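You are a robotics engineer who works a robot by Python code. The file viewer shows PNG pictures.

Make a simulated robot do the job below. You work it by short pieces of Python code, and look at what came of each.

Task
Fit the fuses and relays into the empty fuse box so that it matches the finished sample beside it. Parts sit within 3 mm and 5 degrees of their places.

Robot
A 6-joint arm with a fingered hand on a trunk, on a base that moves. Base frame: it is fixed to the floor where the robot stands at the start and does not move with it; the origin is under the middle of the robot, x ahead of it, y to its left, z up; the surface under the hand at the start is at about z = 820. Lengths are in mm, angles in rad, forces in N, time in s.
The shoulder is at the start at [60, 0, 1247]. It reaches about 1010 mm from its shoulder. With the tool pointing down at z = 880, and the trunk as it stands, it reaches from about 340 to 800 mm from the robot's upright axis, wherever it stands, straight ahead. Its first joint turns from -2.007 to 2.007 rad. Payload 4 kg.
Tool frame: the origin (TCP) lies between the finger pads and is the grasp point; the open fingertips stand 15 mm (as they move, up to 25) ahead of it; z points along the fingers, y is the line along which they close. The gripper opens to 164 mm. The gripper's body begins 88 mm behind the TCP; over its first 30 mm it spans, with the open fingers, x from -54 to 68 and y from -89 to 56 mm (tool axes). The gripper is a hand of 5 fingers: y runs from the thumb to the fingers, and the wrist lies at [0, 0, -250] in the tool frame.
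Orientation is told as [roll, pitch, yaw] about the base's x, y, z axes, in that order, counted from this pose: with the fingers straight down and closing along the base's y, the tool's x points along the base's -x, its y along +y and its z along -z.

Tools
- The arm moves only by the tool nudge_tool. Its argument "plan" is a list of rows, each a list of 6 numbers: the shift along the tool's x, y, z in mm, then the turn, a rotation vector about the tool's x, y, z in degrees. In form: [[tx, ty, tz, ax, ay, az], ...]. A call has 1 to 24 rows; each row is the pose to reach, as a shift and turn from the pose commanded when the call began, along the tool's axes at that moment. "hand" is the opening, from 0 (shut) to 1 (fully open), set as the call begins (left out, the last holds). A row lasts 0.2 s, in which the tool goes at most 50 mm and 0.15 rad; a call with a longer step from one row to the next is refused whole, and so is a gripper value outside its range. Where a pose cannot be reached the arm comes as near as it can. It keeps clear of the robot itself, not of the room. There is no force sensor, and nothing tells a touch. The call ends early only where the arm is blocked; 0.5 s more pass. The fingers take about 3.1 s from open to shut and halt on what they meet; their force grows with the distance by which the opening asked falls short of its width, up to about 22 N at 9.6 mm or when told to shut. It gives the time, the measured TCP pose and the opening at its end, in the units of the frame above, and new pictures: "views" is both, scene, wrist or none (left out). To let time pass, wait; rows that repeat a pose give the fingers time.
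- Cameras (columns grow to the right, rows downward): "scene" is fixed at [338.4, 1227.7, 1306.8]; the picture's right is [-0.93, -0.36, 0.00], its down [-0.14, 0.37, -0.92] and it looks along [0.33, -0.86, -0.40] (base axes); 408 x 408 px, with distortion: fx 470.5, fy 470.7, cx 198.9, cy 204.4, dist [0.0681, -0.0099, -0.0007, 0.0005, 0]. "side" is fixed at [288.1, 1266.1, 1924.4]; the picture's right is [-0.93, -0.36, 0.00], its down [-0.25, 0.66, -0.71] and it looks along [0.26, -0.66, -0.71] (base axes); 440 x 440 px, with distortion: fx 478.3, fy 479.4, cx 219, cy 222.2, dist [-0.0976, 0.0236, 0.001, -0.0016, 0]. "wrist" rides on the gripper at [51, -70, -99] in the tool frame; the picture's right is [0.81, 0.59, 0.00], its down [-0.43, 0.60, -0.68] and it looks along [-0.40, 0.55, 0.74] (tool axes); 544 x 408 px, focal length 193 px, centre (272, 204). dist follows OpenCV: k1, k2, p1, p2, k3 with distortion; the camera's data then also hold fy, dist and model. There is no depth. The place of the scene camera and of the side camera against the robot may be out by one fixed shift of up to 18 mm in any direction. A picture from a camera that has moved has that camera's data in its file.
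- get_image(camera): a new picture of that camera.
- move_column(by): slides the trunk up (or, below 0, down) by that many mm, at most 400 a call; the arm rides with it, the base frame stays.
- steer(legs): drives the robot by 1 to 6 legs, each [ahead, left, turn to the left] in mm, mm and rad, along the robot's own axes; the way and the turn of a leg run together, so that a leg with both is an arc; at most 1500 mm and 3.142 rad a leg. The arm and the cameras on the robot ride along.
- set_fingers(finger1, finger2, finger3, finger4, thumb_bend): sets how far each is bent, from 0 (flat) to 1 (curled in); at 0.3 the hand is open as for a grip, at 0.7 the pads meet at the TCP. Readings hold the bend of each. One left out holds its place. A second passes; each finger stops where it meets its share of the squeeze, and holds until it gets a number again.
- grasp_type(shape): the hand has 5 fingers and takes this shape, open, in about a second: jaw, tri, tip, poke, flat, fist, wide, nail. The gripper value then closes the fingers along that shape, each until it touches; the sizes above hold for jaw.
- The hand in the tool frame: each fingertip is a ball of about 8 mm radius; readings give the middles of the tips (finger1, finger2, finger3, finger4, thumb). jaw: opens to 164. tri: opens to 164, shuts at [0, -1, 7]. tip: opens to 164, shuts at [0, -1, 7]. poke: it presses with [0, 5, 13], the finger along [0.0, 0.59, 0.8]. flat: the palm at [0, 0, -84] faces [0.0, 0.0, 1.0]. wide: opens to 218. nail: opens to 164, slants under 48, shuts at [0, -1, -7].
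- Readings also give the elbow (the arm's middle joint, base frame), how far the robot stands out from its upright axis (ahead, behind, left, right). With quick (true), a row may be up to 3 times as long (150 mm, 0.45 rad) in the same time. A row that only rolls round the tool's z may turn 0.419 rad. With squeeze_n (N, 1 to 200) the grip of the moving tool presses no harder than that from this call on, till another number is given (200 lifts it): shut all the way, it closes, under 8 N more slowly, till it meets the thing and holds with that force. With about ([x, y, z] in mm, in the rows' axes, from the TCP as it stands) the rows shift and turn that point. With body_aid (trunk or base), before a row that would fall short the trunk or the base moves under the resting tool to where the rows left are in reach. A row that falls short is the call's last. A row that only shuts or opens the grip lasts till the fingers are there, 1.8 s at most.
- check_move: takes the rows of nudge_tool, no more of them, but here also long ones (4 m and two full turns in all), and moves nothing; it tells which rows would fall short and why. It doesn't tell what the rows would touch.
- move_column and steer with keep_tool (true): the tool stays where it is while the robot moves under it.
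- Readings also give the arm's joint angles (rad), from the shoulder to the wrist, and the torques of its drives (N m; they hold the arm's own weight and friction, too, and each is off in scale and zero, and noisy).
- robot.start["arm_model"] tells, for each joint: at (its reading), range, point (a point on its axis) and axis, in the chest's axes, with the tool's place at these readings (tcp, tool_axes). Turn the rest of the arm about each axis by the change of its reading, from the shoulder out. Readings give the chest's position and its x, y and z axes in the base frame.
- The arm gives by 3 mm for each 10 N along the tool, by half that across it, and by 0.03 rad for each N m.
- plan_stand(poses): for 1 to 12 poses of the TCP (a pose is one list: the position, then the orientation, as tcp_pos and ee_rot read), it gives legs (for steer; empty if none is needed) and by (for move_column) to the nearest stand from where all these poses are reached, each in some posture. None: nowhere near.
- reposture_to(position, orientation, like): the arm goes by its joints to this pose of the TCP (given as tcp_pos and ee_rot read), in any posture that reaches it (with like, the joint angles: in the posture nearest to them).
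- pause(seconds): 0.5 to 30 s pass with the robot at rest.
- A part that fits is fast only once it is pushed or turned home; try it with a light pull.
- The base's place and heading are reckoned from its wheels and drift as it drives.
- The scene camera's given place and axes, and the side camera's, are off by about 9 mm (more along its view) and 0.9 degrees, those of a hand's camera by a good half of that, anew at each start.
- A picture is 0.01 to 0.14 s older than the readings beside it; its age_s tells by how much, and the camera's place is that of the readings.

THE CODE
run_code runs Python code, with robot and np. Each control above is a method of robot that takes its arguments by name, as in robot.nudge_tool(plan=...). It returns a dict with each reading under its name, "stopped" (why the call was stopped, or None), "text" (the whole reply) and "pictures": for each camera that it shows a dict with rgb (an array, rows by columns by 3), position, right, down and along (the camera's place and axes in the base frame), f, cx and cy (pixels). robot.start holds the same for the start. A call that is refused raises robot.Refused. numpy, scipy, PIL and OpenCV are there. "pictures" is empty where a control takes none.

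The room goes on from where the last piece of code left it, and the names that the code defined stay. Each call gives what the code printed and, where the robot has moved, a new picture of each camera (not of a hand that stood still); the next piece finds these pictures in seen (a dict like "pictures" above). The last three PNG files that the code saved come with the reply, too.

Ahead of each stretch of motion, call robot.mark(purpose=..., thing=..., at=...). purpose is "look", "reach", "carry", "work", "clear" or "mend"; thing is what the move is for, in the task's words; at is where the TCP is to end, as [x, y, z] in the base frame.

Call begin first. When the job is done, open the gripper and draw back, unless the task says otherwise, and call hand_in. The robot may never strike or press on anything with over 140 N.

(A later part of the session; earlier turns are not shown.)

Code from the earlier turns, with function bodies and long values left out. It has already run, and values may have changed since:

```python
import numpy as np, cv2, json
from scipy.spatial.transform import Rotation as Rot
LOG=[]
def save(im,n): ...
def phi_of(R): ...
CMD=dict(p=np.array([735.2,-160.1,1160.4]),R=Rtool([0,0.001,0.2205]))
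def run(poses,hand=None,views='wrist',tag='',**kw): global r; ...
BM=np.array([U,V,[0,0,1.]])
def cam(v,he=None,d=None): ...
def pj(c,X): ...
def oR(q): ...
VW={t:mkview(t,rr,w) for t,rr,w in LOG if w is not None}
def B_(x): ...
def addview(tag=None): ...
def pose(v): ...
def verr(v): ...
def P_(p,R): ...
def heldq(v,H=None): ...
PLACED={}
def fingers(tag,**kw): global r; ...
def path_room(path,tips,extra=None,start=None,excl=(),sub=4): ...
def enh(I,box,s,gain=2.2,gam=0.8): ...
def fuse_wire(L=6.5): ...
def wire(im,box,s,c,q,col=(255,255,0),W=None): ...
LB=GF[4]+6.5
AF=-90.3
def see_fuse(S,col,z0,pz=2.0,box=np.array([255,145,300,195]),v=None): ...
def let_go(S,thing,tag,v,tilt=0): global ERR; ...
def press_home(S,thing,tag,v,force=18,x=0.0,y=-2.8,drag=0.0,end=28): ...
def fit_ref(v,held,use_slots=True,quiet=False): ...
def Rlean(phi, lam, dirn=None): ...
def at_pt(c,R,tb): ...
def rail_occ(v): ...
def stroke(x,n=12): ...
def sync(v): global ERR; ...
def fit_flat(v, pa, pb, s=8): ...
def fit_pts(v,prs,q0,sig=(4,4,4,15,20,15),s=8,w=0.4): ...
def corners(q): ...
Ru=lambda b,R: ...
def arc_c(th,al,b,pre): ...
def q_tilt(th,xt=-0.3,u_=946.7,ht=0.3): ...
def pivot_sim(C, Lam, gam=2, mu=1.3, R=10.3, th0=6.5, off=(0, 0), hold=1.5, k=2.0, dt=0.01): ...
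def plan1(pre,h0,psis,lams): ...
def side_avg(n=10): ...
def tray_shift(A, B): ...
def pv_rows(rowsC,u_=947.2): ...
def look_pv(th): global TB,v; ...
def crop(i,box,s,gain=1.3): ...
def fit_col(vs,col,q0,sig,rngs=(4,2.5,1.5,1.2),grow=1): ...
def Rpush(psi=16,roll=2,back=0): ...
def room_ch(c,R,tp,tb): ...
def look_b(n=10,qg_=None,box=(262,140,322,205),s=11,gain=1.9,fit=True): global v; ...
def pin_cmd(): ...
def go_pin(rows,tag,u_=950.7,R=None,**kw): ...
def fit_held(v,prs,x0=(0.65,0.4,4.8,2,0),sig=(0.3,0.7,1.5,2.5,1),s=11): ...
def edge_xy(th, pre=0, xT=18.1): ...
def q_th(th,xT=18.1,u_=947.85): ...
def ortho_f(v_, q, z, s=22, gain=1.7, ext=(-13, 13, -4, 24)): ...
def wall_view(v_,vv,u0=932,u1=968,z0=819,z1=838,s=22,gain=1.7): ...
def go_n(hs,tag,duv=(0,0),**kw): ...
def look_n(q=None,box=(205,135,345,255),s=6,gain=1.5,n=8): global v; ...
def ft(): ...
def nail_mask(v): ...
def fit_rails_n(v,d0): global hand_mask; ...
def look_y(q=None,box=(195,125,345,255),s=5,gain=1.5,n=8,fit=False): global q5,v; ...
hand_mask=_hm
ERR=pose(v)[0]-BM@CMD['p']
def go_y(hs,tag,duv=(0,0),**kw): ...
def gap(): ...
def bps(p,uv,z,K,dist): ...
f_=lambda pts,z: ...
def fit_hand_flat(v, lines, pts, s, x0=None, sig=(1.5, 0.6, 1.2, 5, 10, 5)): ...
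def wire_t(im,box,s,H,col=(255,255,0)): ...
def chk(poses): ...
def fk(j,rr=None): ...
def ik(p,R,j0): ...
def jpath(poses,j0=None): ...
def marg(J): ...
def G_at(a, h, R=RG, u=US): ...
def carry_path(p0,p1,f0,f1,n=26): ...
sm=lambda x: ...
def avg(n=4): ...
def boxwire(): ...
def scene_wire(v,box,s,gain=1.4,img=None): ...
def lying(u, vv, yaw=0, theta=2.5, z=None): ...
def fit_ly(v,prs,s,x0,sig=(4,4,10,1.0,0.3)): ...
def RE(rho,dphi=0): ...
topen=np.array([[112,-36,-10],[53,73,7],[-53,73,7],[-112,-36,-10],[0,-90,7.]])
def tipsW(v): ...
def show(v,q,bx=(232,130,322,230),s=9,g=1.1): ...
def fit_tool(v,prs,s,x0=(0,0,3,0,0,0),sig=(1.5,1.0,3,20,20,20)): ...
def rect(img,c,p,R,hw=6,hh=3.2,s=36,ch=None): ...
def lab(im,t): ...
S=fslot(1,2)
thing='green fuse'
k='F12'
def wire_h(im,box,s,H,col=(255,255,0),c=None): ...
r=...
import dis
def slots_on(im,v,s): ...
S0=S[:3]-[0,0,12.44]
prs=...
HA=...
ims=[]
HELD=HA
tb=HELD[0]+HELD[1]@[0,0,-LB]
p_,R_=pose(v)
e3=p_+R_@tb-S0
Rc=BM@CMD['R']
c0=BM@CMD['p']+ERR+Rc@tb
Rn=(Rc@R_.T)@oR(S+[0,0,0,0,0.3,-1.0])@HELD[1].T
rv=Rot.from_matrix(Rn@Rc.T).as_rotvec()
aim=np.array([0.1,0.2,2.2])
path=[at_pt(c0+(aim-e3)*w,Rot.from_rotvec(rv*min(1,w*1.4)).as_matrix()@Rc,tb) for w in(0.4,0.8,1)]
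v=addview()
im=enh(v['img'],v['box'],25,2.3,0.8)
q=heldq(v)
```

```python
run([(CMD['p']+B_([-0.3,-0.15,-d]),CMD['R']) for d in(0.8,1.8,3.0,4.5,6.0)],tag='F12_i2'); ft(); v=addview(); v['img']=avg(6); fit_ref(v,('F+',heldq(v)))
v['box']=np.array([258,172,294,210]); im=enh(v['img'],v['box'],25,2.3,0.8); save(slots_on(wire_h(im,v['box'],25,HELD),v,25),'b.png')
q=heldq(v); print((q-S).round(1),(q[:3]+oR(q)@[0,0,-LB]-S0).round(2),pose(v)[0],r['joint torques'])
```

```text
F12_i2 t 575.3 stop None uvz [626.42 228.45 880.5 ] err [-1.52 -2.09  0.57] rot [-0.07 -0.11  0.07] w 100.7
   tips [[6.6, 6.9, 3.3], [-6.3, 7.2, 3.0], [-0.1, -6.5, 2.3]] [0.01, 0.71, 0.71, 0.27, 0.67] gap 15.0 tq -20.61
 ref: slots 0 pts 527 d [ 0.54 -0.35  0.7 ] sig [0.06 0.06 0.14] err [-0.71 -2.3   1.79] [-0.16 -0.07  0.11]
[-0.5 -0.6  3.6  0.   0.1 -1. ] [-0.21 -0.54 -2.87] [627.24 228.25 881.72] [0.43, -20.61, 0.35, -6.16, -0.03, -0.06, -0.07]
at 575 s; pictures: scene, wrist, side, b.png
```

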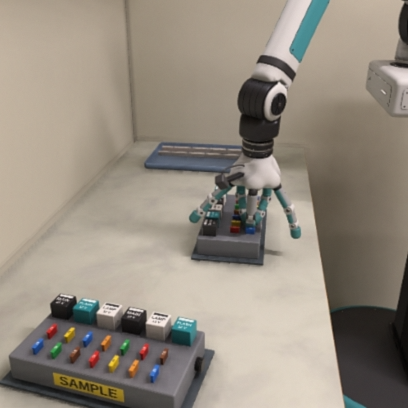

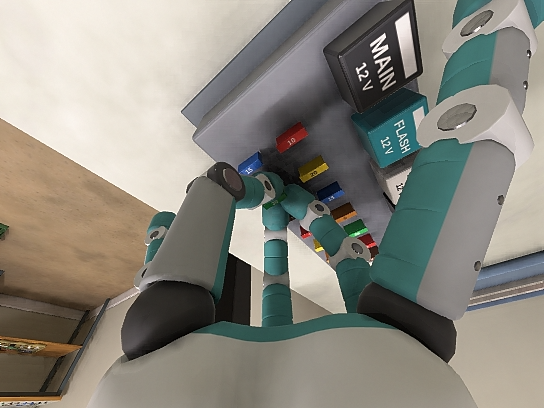

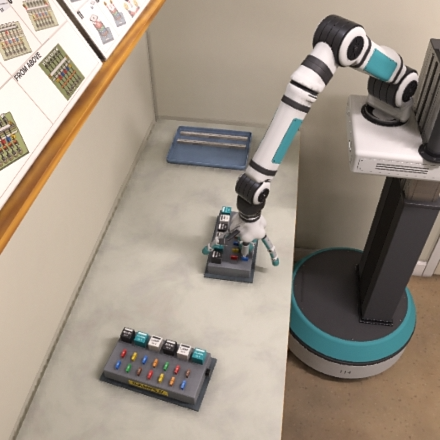

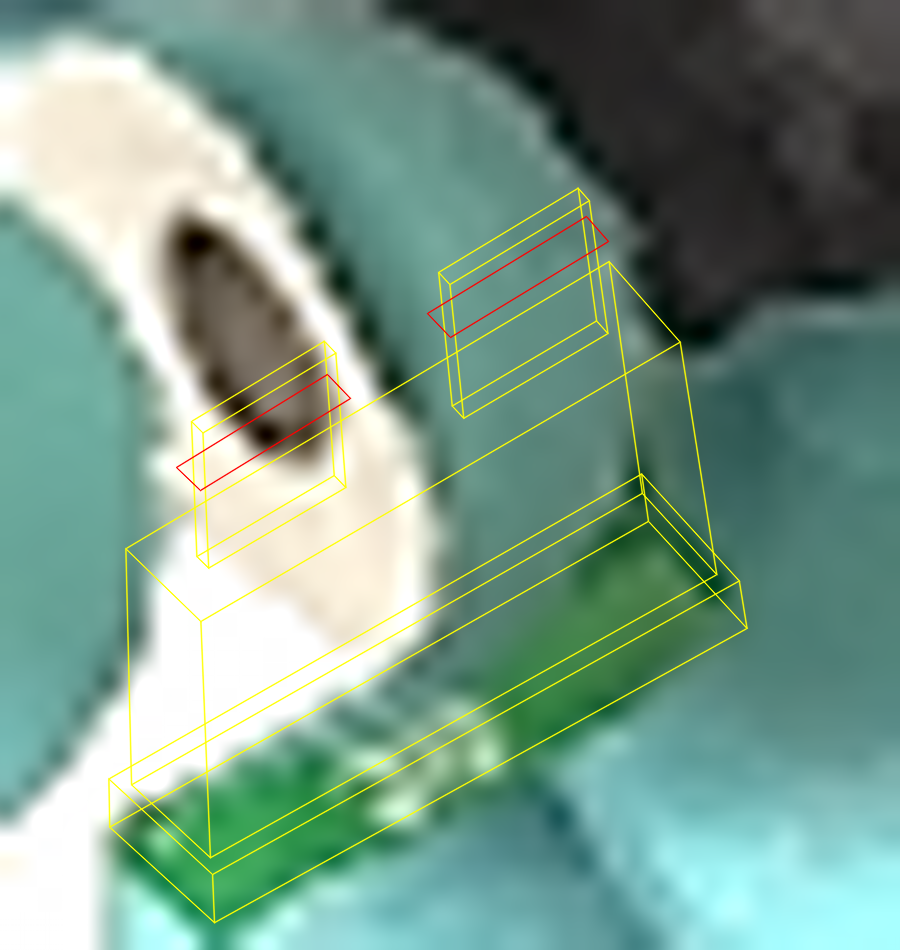

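```python
run([(CMD['p']+B_([0.1,0.35,-d]),CMD['R']) for d in(1.5,3.2,4.6,5.2)],tag='F12_i3'); ft(); v=addview(); v['img']=avg(6); fit_ref(v,('F+',heldq(v)))
v['box']=np.array([258,172,294,210]); im=enh(v['img'],v['box'],25,2.3,0.8); save(slots_on(wire_h(im,v['box'],25,HELD),v,25),'b.png')
q=heldq(v); print((q-S).round(1),(q[:3]+oR(q)@[0,0,-LB]-S0).round(2),pose(v)[0],r['joint torques'])
print(dis.Bytecode(let_go).dis()[:9000])
```

```text
14 (to L3)
               STORE_FAST               5 (x)
               LOAD_GLOBAL              7 (float + NULL)
               LOAD_FAST                5 (x)
               CALL                     1
               LIST_APPEND              2
               JUMP_BACKWARD           16 (to L2)
       L3:     END_FOR
               POP_TOP
       L4:     SWAP                     2
               STORE_FAST               5 (x)
               LOAD_CONST               4 (('purpose', 'thing', 'at'))
               CALL_KW                  3
               POP_TOP

   4           LOAD_GLOBAL              8 (np)
               LOAD_ATTR               11 (array + NULL|self)
               BUILD_LIST               0
               LOAD_CONST               5 ((-1.0, -1.7, 0.4))
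               LIST_EXTEND              1
               CALL                     1
               STORE_GLOBAL             6 (ERR)
               LOAD_GLOBAL             15 (pose + NULL)
               LOAD_FAST                3 (v)
               CALL                     1
               LOAD_CONST               6 (0)
               BINARY_SUBSCR
               STORE_FAST_LOAD_FAST    96 (p, S)
               LOAD_CONST               0 (None)
               LOAD_CONST               2 (3)
               BINARY_SLICE
               BUILD_LIST               0
               LOAD_CONST               7 ((0, -1.8, 0))
               LIST_EXTEND              1
               BINARY_OP                0 (+)
               STORE_FAST               7 (Tp)
               LOAD_FAST                4 (tilt)
               BUILD_TUPLE              1
               LOAD_CONST               8 (<code object <lambda> at 0x7f1739048b90, file "<string>", line 4>)
               MAKE_FUNCTION
               SET_FUNCTION_ATTRIBUTE   8 (closure)
               STORE_FAST               8 (R_)

   5           LOAD_FAST                4 (tilt)
               BUILD_TUPLE              1
               LOAD_CONST               9 (<code object <lambda> at 0x7f1739662ad0, file "<string>", line 5>)
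               MAKE_FUNCTION
               SET_FUNCTION_ATTRIBUTE   8 (closure)
               STORE_FAST               9 (off)

   6           LOAD_GLOBAL             17 (P_ + NULL)
               LOAD_FAST                6 (p)
               BUILD_LIST               0
               LOAD_CONST              10 ((0, 0, -0.8))
               LIST_EXTEND              1
               BINARY_OP                0 (+)
               LOAD_GLOBAL             18 (AF)
               CALL                     2
               LOAD_GLOBAL             17 (P_ + NULL)
               LOAD_FAST                6 (p)
               BUILD_LIST               0
               LOAD_CONST              11 ((0, 0.3, 0))
               LIST_EXTEND              1
               BINARY_OP                0 (+)
               LOAD_GLOBAL             18 (AF)
               CALL                     2
               LOAD_GLOBAL             17 (P_ + NULL)
               LOAD_GLOBAL              8 (np)
               LOAD_ATTR               20 (r_)
               LOAD_FAST                6 (p)
               LOAD_CONST               0 (None)
               LOAD_CONST              12 (2)
               BINARY_SLICE
               LOAD_FAST                7 (Tp)
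               LOAD_CONST              12 (2)
               BINARY_SUBSCR
               LOAD_CONST              13 (13)
               BINARY_OP                0 (+)
               BUILD_TUPLE              2
               BINARY_SUBSCR
               LOAD_FAST                9 (off)
               PUSH_NULL
               LOAD_CONST              14 (0.2)
               CALL                     1
               BINARY_OP                0 (+)
               LOAD_FAST                8 (R_)
               PUSH_NULL
               LOAD_CONST              14 (0.2)
               CALL                     1
               CALL                     2
               LOAD_GLOBAL             17 (P_ + NULL)
               LOAD_FAST                7 (Tp)
               BUILD_LIST               0
               LOAD_CONST               3 ((0, 0, 24))
               LIST_EXTEND              1
               BINARY_OP                0 (+)
               LOAD_FAST                9 (off)
               PUSH_NULL
               LOAD_CONST              15 (1)
               CALL                     1
               BINARY_OP                0 (+)
               LOAD_FAST                8 (R_)
               PUSH_NULL
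               LOAD_CONST              15 (1)
               CALL                     1
               CALL                     2
               BUILD_LIST               4
               STORE_FAST              10 (path)

   7           LOAD_GLOBAL             23 (run + NULL)
               LOAD_FAST               10 (path)
               LOAD_CONST              16 (0.1)
               LOAD_FAST                2 (tag)
               LOAD_CONST              17 ('_r')
               BINARY_OP                0 (+)
               LOAD_CONST              18 (('hand', 'tag'))
               CALL_KW                  3
               POP_TOP

   8           LOAD_GLOBAL             25 (see_fuse + NULL)
               LOAD_FAST                0 (S)
               LOAD_GLOBAL             27 (colof + NULL)
               LOAD_FAST                1 (thing)
               CALL                     1
               LOAD_CONST              19 (2.0)
               CALL                     3
               UNPACK_SEQUENCE          3
               STORE_FAST_STORE_FAST   59 (v, b)
               STORE_FAST              12 (im)
               LOAD_GLOBAL             29 (save + NULL)
               LOAD_FAST               12 (im)
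               LOAD_CONST              20 ('a.png')
               CALL                     2
               POP_TOP

   9           LOAD_CONST              21 (-1.5)
               LOAD_FAST               11 (b)
               LOAD_CONST               6 (0)
               BINARY_SUBSCR
               LOAD_CONST               6 (0)
               BINARY_SUBSCR
               SWAP                     2
               COPY                     2
               COMPARE_OP              18 (bool(<))
               POP_JUMP_IF_FALSE        6 (to L5)
               LOAD_CONST              22 (5.3)
               COMPARE_OP              18 (bool(<))
               POP_JUMP_IF_FALSE       39 (to L7)
               JUMP_FORWARD             8 (to L6)
       L5:     POP_TOP
               LOAD_ASSERTION_ERROR
               LOAD_CONST              24 ('fuse not standing in its slots?')
               CALL                     0
               RAISE_VARARGS            1
       L6:     LOAD_FAST               11 (b)
               LOAD_CONST              15 (1)
               BINARY_SUBSCR
               LOAD_CONST              23 (8)
               COMPARE_OP             148 (bool(>))
               POP_JUMP_IF_FALSE       21 (to L7)
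               LOAD_GLOBAL             31 (abs + NULL)
               LOAD_FAST               11 (b)
               LOAD_CONST               6 (0)
               BINARY_SUBSCR
               LOAD_CONST              15 (1)
               BINARY_SUBSCR
               CALL                     1
               LOAD_CONST              23 (8)
               COMPARE_OP              18 (bool(<))
               POP_JUMP_IF_TRUE         7 (to L8)
       L7:     LOAD_ASSERTION_ERROR
               LOAD_CONST              24 ('fuse not standing in its slots?')
               CALL                     0
               RAISE_VARARGS            1

  10   L8:     LOAD_FAST_LOAD_FAST     59 (v, b)
               BUILD_TUPLE              2
               RETURN_VALUE

  --   L9:     SWAP                     2
               POP_TOP

   3           SWAP                     2
               STORE_FAST               5 (x)
               RERAISE                  0
ExceptionTable:
  L1 to L4 -> L9
at 577 s; pictures: scene, wrist, side, b.png
```

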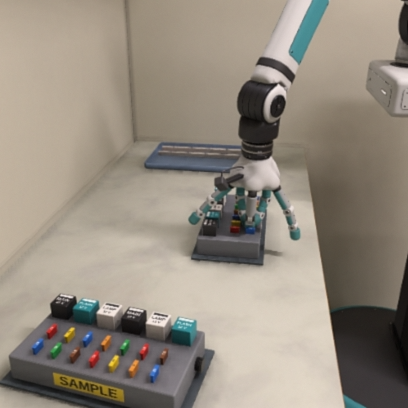

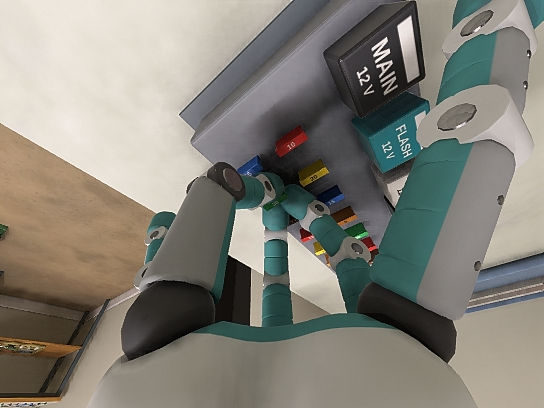

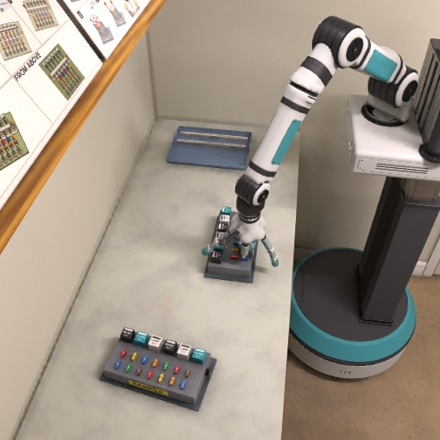

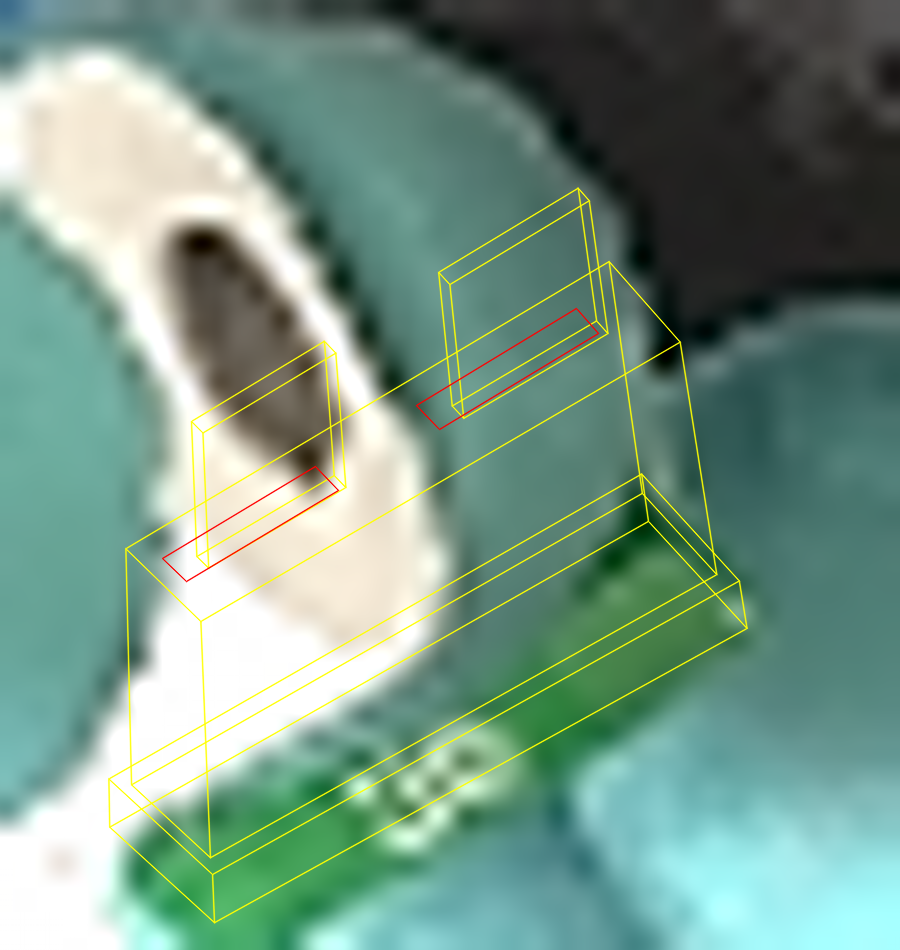

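```python
ft(); print((q-S).round(1),(q[:3]+oR(q)@[0,0,-LB]-S0).round(2),pose(v)[0],verr(v),r['joint torques'])
v['box']=np.array([258,178,294,216]); im=enh(v['img'],v['box'],25,2.3,0.8)
for z_,col in((0,(255,128,0)),(2,(255,255,0)),(4,(0,255,255))): im=wire(im,v['box'],25,cam(v),S+[0,0,z_,0,0,0],col,W=[w for w in fuse_wire()[:12] if w[0][2]==0 and w[1][2]==0])
save(im,'a.png')
```

```text
tips [[4.2, 6.3, 3.2], [-6.3, 7.2, 3.0], [-0.1, -6.5, 2.3]] [0.01, 0.71, 0.71, 0.27, 0.67] gap 13.5 tq -17.97
[ 0.5 -0.1  0.4  0.   0.1 -1. ] [ 0.81 -0.11 -6.09] [628.27 228.67 878.51] (array([ 0.23, -2.22,  3.77]), array([-0.13, -0.04,  0.11])) [0.01, -17.97, 0.29, -5.74, 0.06, -0.42, -0.04]
at 577 s; pictures: a.png
```

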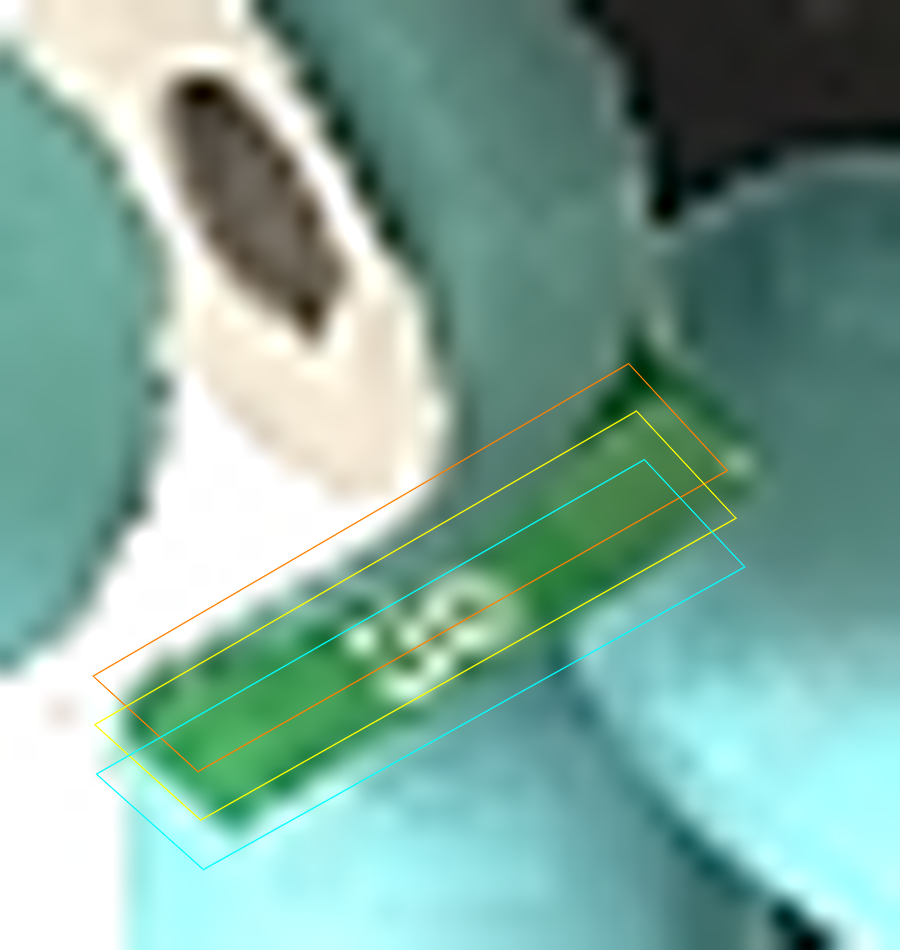

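```python
robot.mark(purpose="clear",thing=thing,at=[float(x) for x in B_(S[:3]+[0,-1.8,24]-ERR)])
run([(CMD['p']+B_([-0.4,0,d]),CMD['R']) for d in(2.2,3.6)],tag='F12_e',views=None)
fingers('F12_r2',finger2=0.672,finger3=0.672,thumb_bend=0.678); v=addview(); v['img']=avg(4); fit_ref(v,('F+',S+[0,0,2,0,0,0])); print(pose(v)[0],r['joint torques'],(tipsW(v)[[1,2,4]]-S0).round(1))
v['box']=np.array([254,172,296,212]); im=enh(v['img'],v['box'],23,2.3,0.8)
for z_,col in((0,(255,128,0)),(2,(255,255,0)),(4,(0,255,255))): im=wire(im,v['box'],23,cam(v),S+[0,0,z_,0,0,0],col,W=[w for w in fuse_wire()[:12] if w[0][2]==0 and w[1][2]==0])
save(im,'a.png')
```

```text
F12_e t 577.1 stop None uvz [627.98 228.1  878.  ] err [ 0.34 -2.79 -0.33] rot [-0.07 -0.    0.07] w 100.7
F12_r2 t 578.3 None bend [0.01, 0.68, 0.68, 0.27, 0.67] [[111.6, -37.2, -10.0], [8.8, 11.5, 2.5], [-9.8, 12.4, 3.3], [-89.8, -29.8, 4.3], [0.3, -13.4, 5.8]] w 99.6
 ref: slots 0 pts 513 d [ 0.6  -0.57  0.39] sig [0.06 0.06 0.14] err [-0.53 -5.36  3.7 ] [-0.27  0.13  0.08]
[627.11 225.53 882.03] [-3.55, -17.73, 0.41, -8.14, 0.77, -1.76, 0.03] [[  9.7 -14.5  15.5]
 [ -8.9 -15.4  14.1]
 [  1.4  10.2  10.5]]
at 578 s; pictures: scene, wrist, side, a.png
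```

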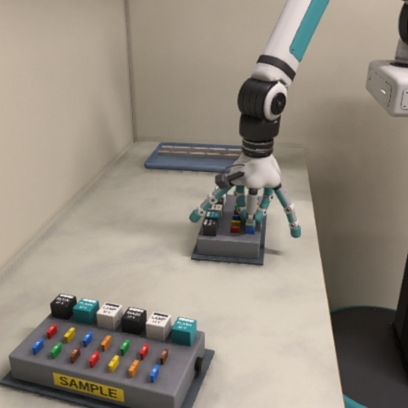

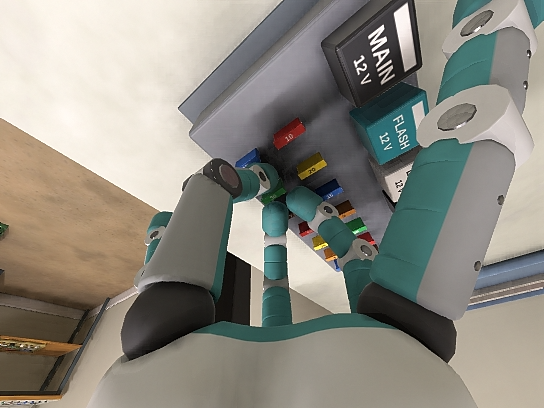

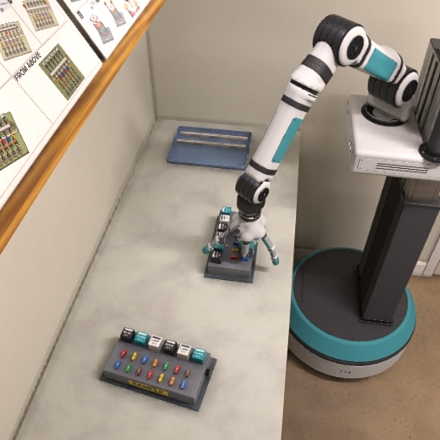

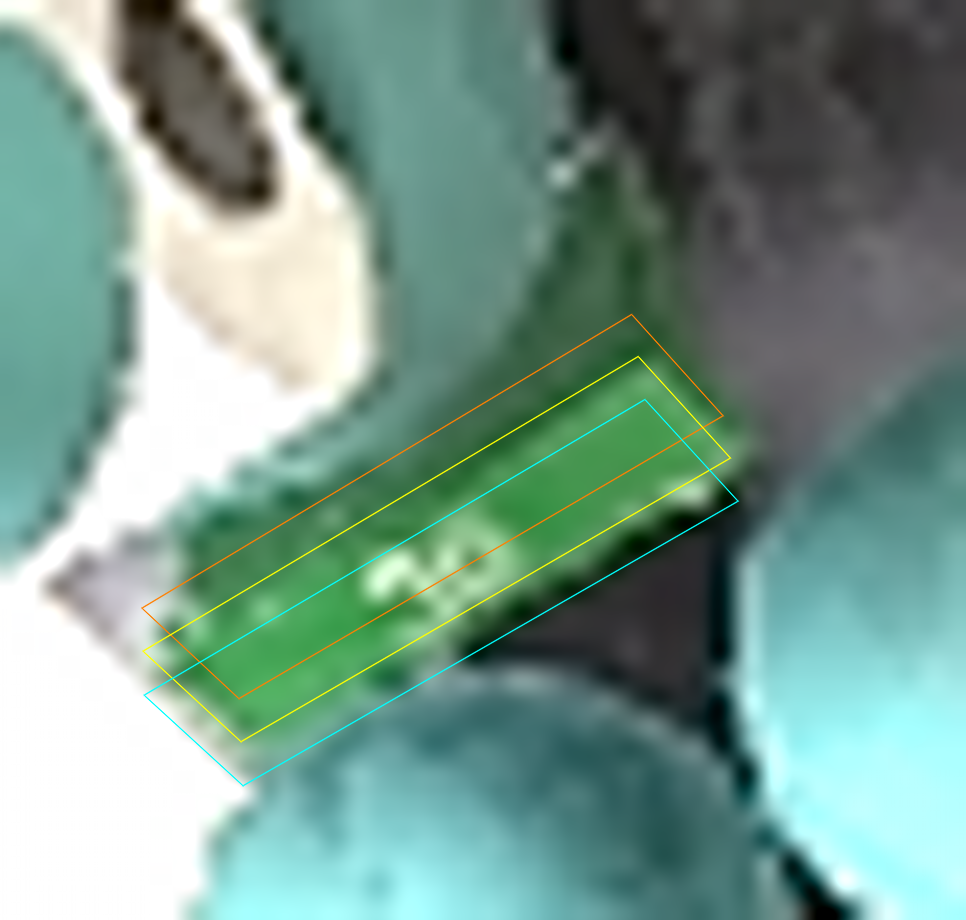

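```python
pb_,Rb_=VW['b1_r']['r']['cmd']; pT=pb_+B_(S[:3]-PLACED['F11'][1][:3]); p0_=CMD['p'].copy(); Ra=CMD['R'].copy(); rv=Rot.from_matrix(Rb_@Ra.T).as_rotvec(); print(np.degrees(BM@rv),BM@(pT-p0_))
path=[(p0_+B_([0,-1.0,4]),Ra),(p0_+B_([0,-1.2,9]),Ra),(p0_+(pT-p0_)*np.array([.4,.4,.7]),Rot.from_rotvec(rv*0.4).as_matrix()@Ra),(pT,Rb_)]
ERR[:]=[-1.0,-1.7,0.4]
run(path,tag='F12_r3'); ft()
v,b,im=see_fuse(S,'g',2.0); save(im,'a.png'); print(b[0],b[1])
bx=np.array([215,110,335,215]); save(scene_wire(v,bx,8,1.4),'b.png')
```

```text
[ 2.85 -7.78  0.27] [-3.15 -2.57 22.69]
F12_r3 t 579.6 stop None uvz [623.41 227.79 902.5 ] err [-1.08 -0.53  1.47] rot [ 0.12  0.14 -0.27] w 99.7
   tips [[8.1, 11.2, 4.0], [-8.5, 11.2, 4.7], [0.3, -13.4, 5.8]] [0.01, 0.68, 0.69, 0.27, 0.67] gap 25.9 tq -19.61
 ref: slots 0 pts 582 d [-0.28 -0.91  0.16] sig [0.08 0.08 0.17] err [-1.04 -2.07  1.32] [ 0.11  0.2  -0.24]
 proud 2.55 roll 1.9 pitch -0.5 [-0.08  0.01] sig [0.8  1.66 2.84] score 10.2 TCP-S [-2.81 -2.17 24.92]
[ 2.55  1.86 -0.49 -0.08  0.01] 10.20409362182182
at 580 s; pictures: scene, wrist, side, a.png, b.png
```

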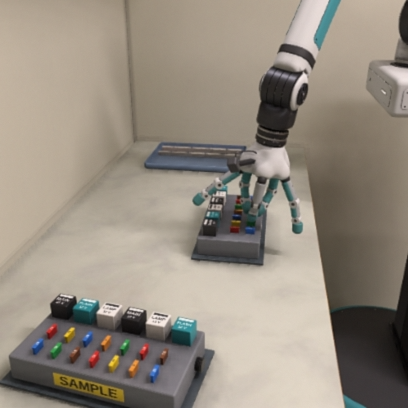

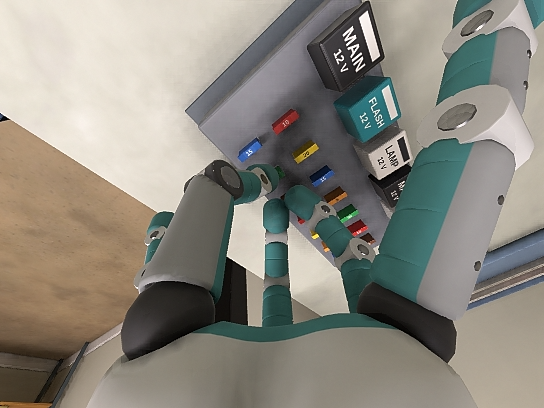

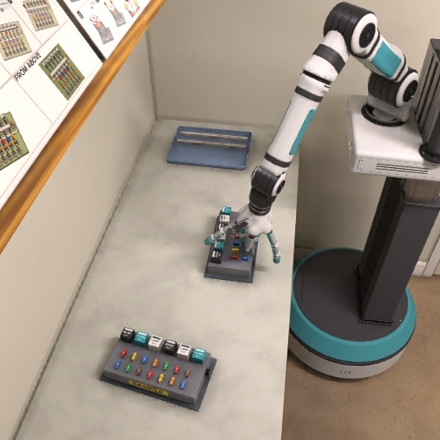

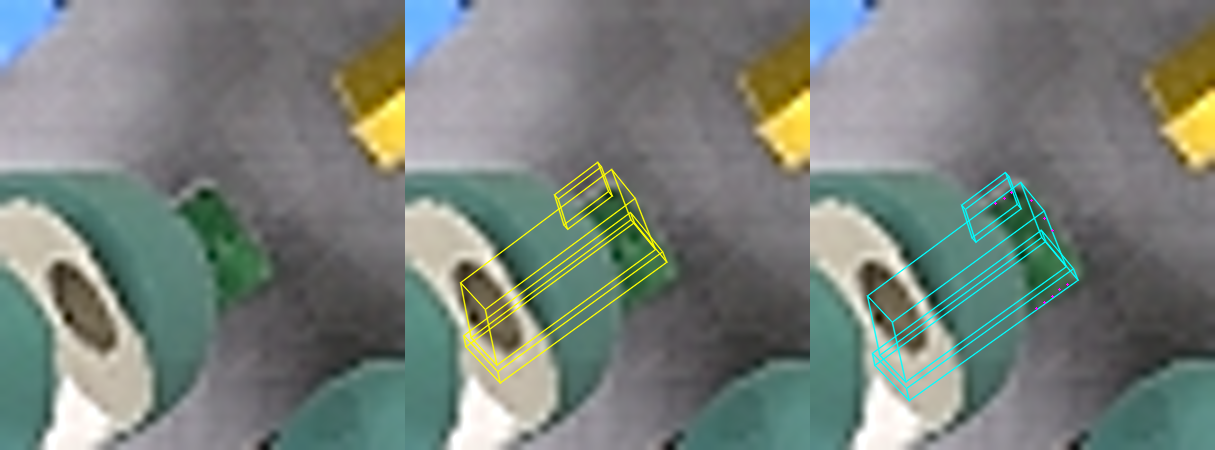

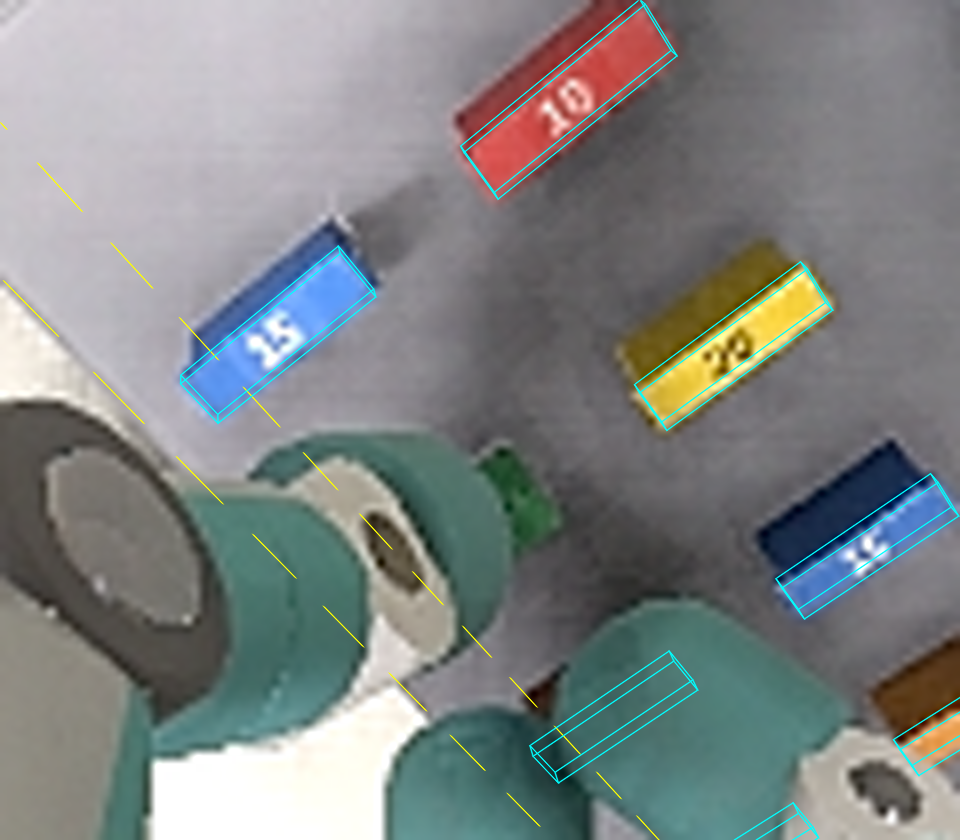

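```python
o=[]
for ins in dis.get_instructions(press_home):
    if ins.starts_line: o.append('\n%s:'%ins.line_number)
    if ins.opname.startswith(('LOAD_CONST','LOAD_GLOBAL','LOAD_FAST','LOAD_DEREF','STORE','BINARY_OP','COMPARE','LOAD_ATTR')): o.append(('>' if ins.opname.startswith('STORE') else '')+str(ins.argrepr)[:22])
print(' '.join(o))
rowc=[c for c in press_home.__code__.co_consts if hasattr(c,'co_name')][0]
print(' '.join(str(i.argrepr) for i in dis.get_instructions(rowc) if i.argrepr))
for tg,kk in(('b1_pr','F11'),('r2_pr','F14'),('y1_pr','F15')):
    l=[l for l in LOG if l[0]==tg][-1][1]; print(tg,(BM@l['cmd'][0]-PLACED[kk][1][:3]).round(1),(BM@l['tcp_pos']-PLACED[kk][1][:3]).round(1),l['joint torques'][1],l['fingertips'])
```

```text
None: 
1: 
2: robot mark + NULL|self 'work' thing B_ + NULL S None 3 (0, 0, 14) + a >a float + NULL a >a ('purpose', 'thing', ' 
3: pose + NULL v >p, R p, R x y 16 @ + S None 3 - >e p 2 S 2 - >h CMD 'p' copy + NULL|self >p0 
4: (0,) drag e h p0 <code object row at 0x >row 
6: 14.3 force - >zb 
7: run + NULL r 'gripper_width' 3 bool(>) stay + NULL 21 15 8.5 2 zb 0.3 + zb z >z, row z >z + 0 tag '_pr' + ('hand', 'tag') 
8: range + NULL 2 >it 
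9: addview + NULL >v fit_slots + NULL v 'F+' S pose + NULL v 0 S None 3 - >hp_ r 'fingertips' >t print + NULL ' pressed: TCP-S' hp_ 'thumb over top %.1f' hp_ 2 t 4 2 - % 'tq' r 'joint torques' 1 (1, 2, 4) i >i t i >i 
10: hp_ 2 16.6 bool(<) it 
11: run + NULL row zb 4 - -1 row zb 5 - -1 tag '_pr2' + ('tag',) 
8: 
12: robot mark + NULL|self 'clear' thing B_ + NULL S None 3 0 0 end + a >a float + NULL a >a ('purpose', 'thing', ' 
13: run + NULL 10 20 end z >z, row z >z 0.13 tag '_u' + ('hand', 'tag') 
14: see_fuse + NULL S colof + NULL thing 0.3 np array + NULL|self (255, 143, 300, 193) ('box',) >v >b >im save + NULL im 'b.png' v b 
None: 
2: >a 
None: 
7: >z 
None: 
9: >i 
None: 
12: >a 
None: 
13: >z
np clip + NULL|self 18.5 z - 0 None 0.75 * d p0 B_ + NULL dx e 0 - 0.13 drag + d * - e 1 0.12 d * - z h - + CMD 'R'
b1_pr [-3.2 -1.7 -0.8] [-3.7 -0.6 11.9] -7.54 [[99.9, -31.5, 0.5], [7.4, 3.2, 10.2], [-3.8, 3.4, 9.6], [-94.2, -29.6, 2.8], [0.5, -4.6, 5.6]]
r2_pr [-3.7 -1.4 -1.2] [-2.7 -0.  13.1] -2.93 [[104.2, -33.5, -2.9], [5.6, 8.2, 9.4], [-5.8, 9.2, 8.8], [-107.1, -35.2, -5.2], [-0.4, -1.4, 5.3]]
y1_pr [-2.3 -0.6 -0.4] [-0.4  2.1 12.6] -3.71 [[102.9, -33.2, -2.2], [4.7, 9.0, 11.0], [-5.7, 8.8, 8.2], [-103.8, -33.7, -3.0], [0.4, -1.2, 4.9]]
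at 580 s; pictures: none, as the robot has not moved
```

```python
v,b=press_home(S,thing,k,v,force=15,y=-1.7,x=float(np.clip(-0.25*b[0][2],-2,2))); print(b[0])
```

```text
F12_pr t 581.5 stop None uvz [624.29 230.36 889.1 ] err [ 1.48  3.32 13.69] rot [ 0.73 -0.38 -0.27] w 0.0
 ref: slots 0 pts 537 d [-0.25 -0.36 -0.76] sig [0.09 0.07 0.17] err [ 0.59  2.85 13.16] [ 0.73 -0.31 -0.17]
 pressed: TCP-S [-2.86  1.46 11.14] thumb over top 6.8 tq -4.26 [[6.2, 9.4, 8.4], [-6.4, 9.8, 9.6], [-0.3, -0.3, 4.3]]
F12_u t 582.6 stop None uvz [624.75 226.47 905.  ] err [ 0.06 -2.3   0.89] rot [-0.11  0.38 -0.36] w 15.0
 ref: slots 0 pts 634 d [-0.66  0.54 -0.72] sig [0.08 0.08 0.17] err [-0.99 -1.95  0.32] [-0.05  0.3  -0.32]
 proud -0.19 roll 1.6 pitch 0.6 [0.   0.02] sig [0.77 1.78 4.72] score 6.2 TCP-S [-2.57 -1.61 27.  ]
[-0.19  1.57  0.65  0.    0.02]
at 583 s; pictures: scene, wrist, side, b.png
```

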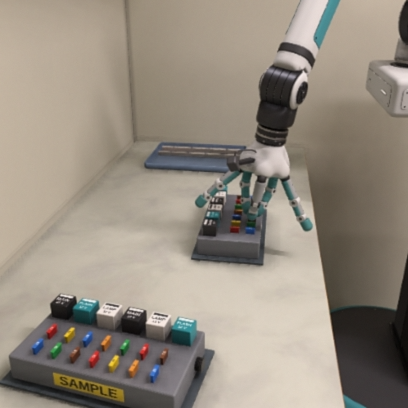

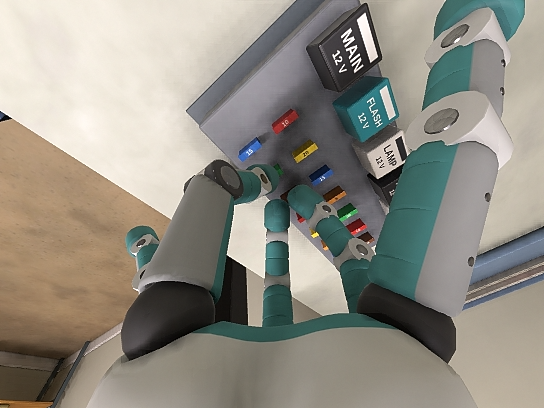

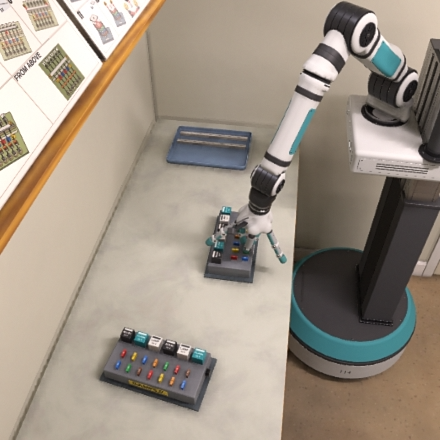

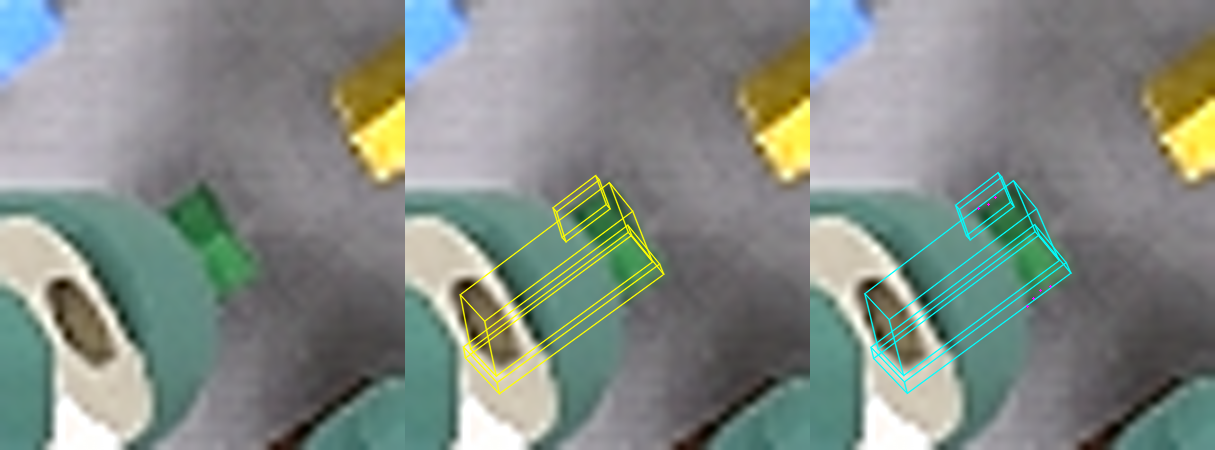

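```python
PLACED['F12']=('F',S)
mk=hand_mask(dict(tips=topen),3); ctr=np.array([q_[:3] for kk,q_ in PLACED.values()]); best=[]
for phi in(-90,-80,-70):
  for z in(945,960,975):
    for u in range(590,680,10):
      for vv in range(100,260,15):
        R=Rlean(phi,10,180); c=cam(dict(p=np.array([u,vv,z],float),R=R,d=np.zeros(6))); U_=pj(c,ctr); ok=0
        for du in([0,0],[9,0],[-9,0],[0,9],[0,-9]):
            W_=(U_+du).round().astype(int); ins=(W_[:,0]>=0)&(W_[:,0]<544)&(W_[:,1]>=0)&(W_[:,1]<408); ok+=(~mk[W_[ins,1],W_[ins,0]]).sum()
        best.append((ok,-z,-np.hypot(u-625,vv-226),phi,u,vv))
best.sort(reverse=True); print(best[:6])
_,z,_,phi,u,vv=best[0]; pa=BM@CMD['p']+ERR; pb=np.array([u,vv,-z],float); f0=phi_of(CMD['R']); print(pa,f0)
n=8; path=[]
for i in range(1,n+1):
    t=i/n; p=pa+(pb-pa)*sm(t); p[2]=pa[2]+(pb[2]-pa[2])*np.sin(min(1,t/0.7)*np.pi/2); path.append(P_(p,BM.T@Rlean(AF+(phi-AF)*t,10,180)))
t0=np.array(r['fingertips'])
for i in range(n): a=min(1,(i+2)*0.2/2.8); tp=t0+(topen-t0)*a; print(path_room(path[i:i+1],tp,start=path[i-1] if i else None),end=' ')
print(path_room(path[-1:],topen,start=path[-1]),marg(jpath(path)))
```

```text
[(np.int64(100), -945, np.float64(-7.810249675906654), -70, 630, 220), (np.int64(100), -945, np.float64(-7.810249675906654), -70, 620, 220), (np.int64(100), -945, np.float64(-10.295630140987), -70, 630, 235), (np.int64(100), -945, np.float64(-10.295630140987), -70, 620, 235), (np.int64(100), -945, np.float64(-21.587033144922902), -70, 630, 205), (np.int64(100), -945, np.float64(-21.587033144922902), -70, 620, 205)]
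[623.68 227.07 904.51] -90.29544240731539
{} {} {} {} {} {} {} {} {} [ 63.  56.  39. 147.  52.  20.]
at 583 s; pictures: none, as the robot has not moved
```

```python
robot.mark(purpose="clear",thing="fuse box",at=[float(x) for x in path[-1][0]])
path2=[]
n=13
for i in range(1,n+1):
    t=i/n; p=pa+(pb-pa)*sm(t); p[2]=pa[2]+(pb[2]+5-pa[2])*np.sin(min(1,t/0.8)*np.pi/2); path2.append(P_(p,BM.T@Rlean(AF+(phi-AF)*sm(t),10,180)))
run(path2,hand=1.0,tag='fin'); ft(); v=addview(); v['img']=avg(10); fit_ref(v,('F+',S))
U_=pj(cam(v),ctr); bx=np.r_[U_.min(0)-22,U_.max(0)+26].astype(int).clip(0); print(bx)
save(enh(v['img'],bx,5,1.2),'a.png'); save(scene_wire(v,bx,5,1.2),'b.png')
sd=np.mean([robot.get_image(camera='side')['pictures']['side']['rgb'] for _ in range(6)],0).astype(np.float32)
A_=enh(sd,np.array([190,195,275,290]),6,1.1); B2=enh(sd,np.array([95,320,225,415]),6,1.1); save(np.hstack([A_,B2]),'c.png')
```

```text
fin t 585.3 stop None uvz [631.12 220.13 949.  ] err [ 0.12 -1.57 -0.6 ] rot [ 0.07  0.02 -0.29] w 163.0
   tips [[53.1, 72.5, 6.4], [-53.3, 72.6, 5.2], [0.1, -89.7, 6.3]] [0.0, 0.3, 0.3, 0.0, 0.3] gap 170.6 tq -19.59
 ref: slots 0 pts 824 d [-0.31  0.33 -0.14] sig [0.12 0.12 0.15] err [-0.45 -1.56  0.11] [ 0.09  0.02 -0.25]
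[222  52 372 263]
at 585 s; pictures: scene, wrist, side, a.png, b.png, c.png
```

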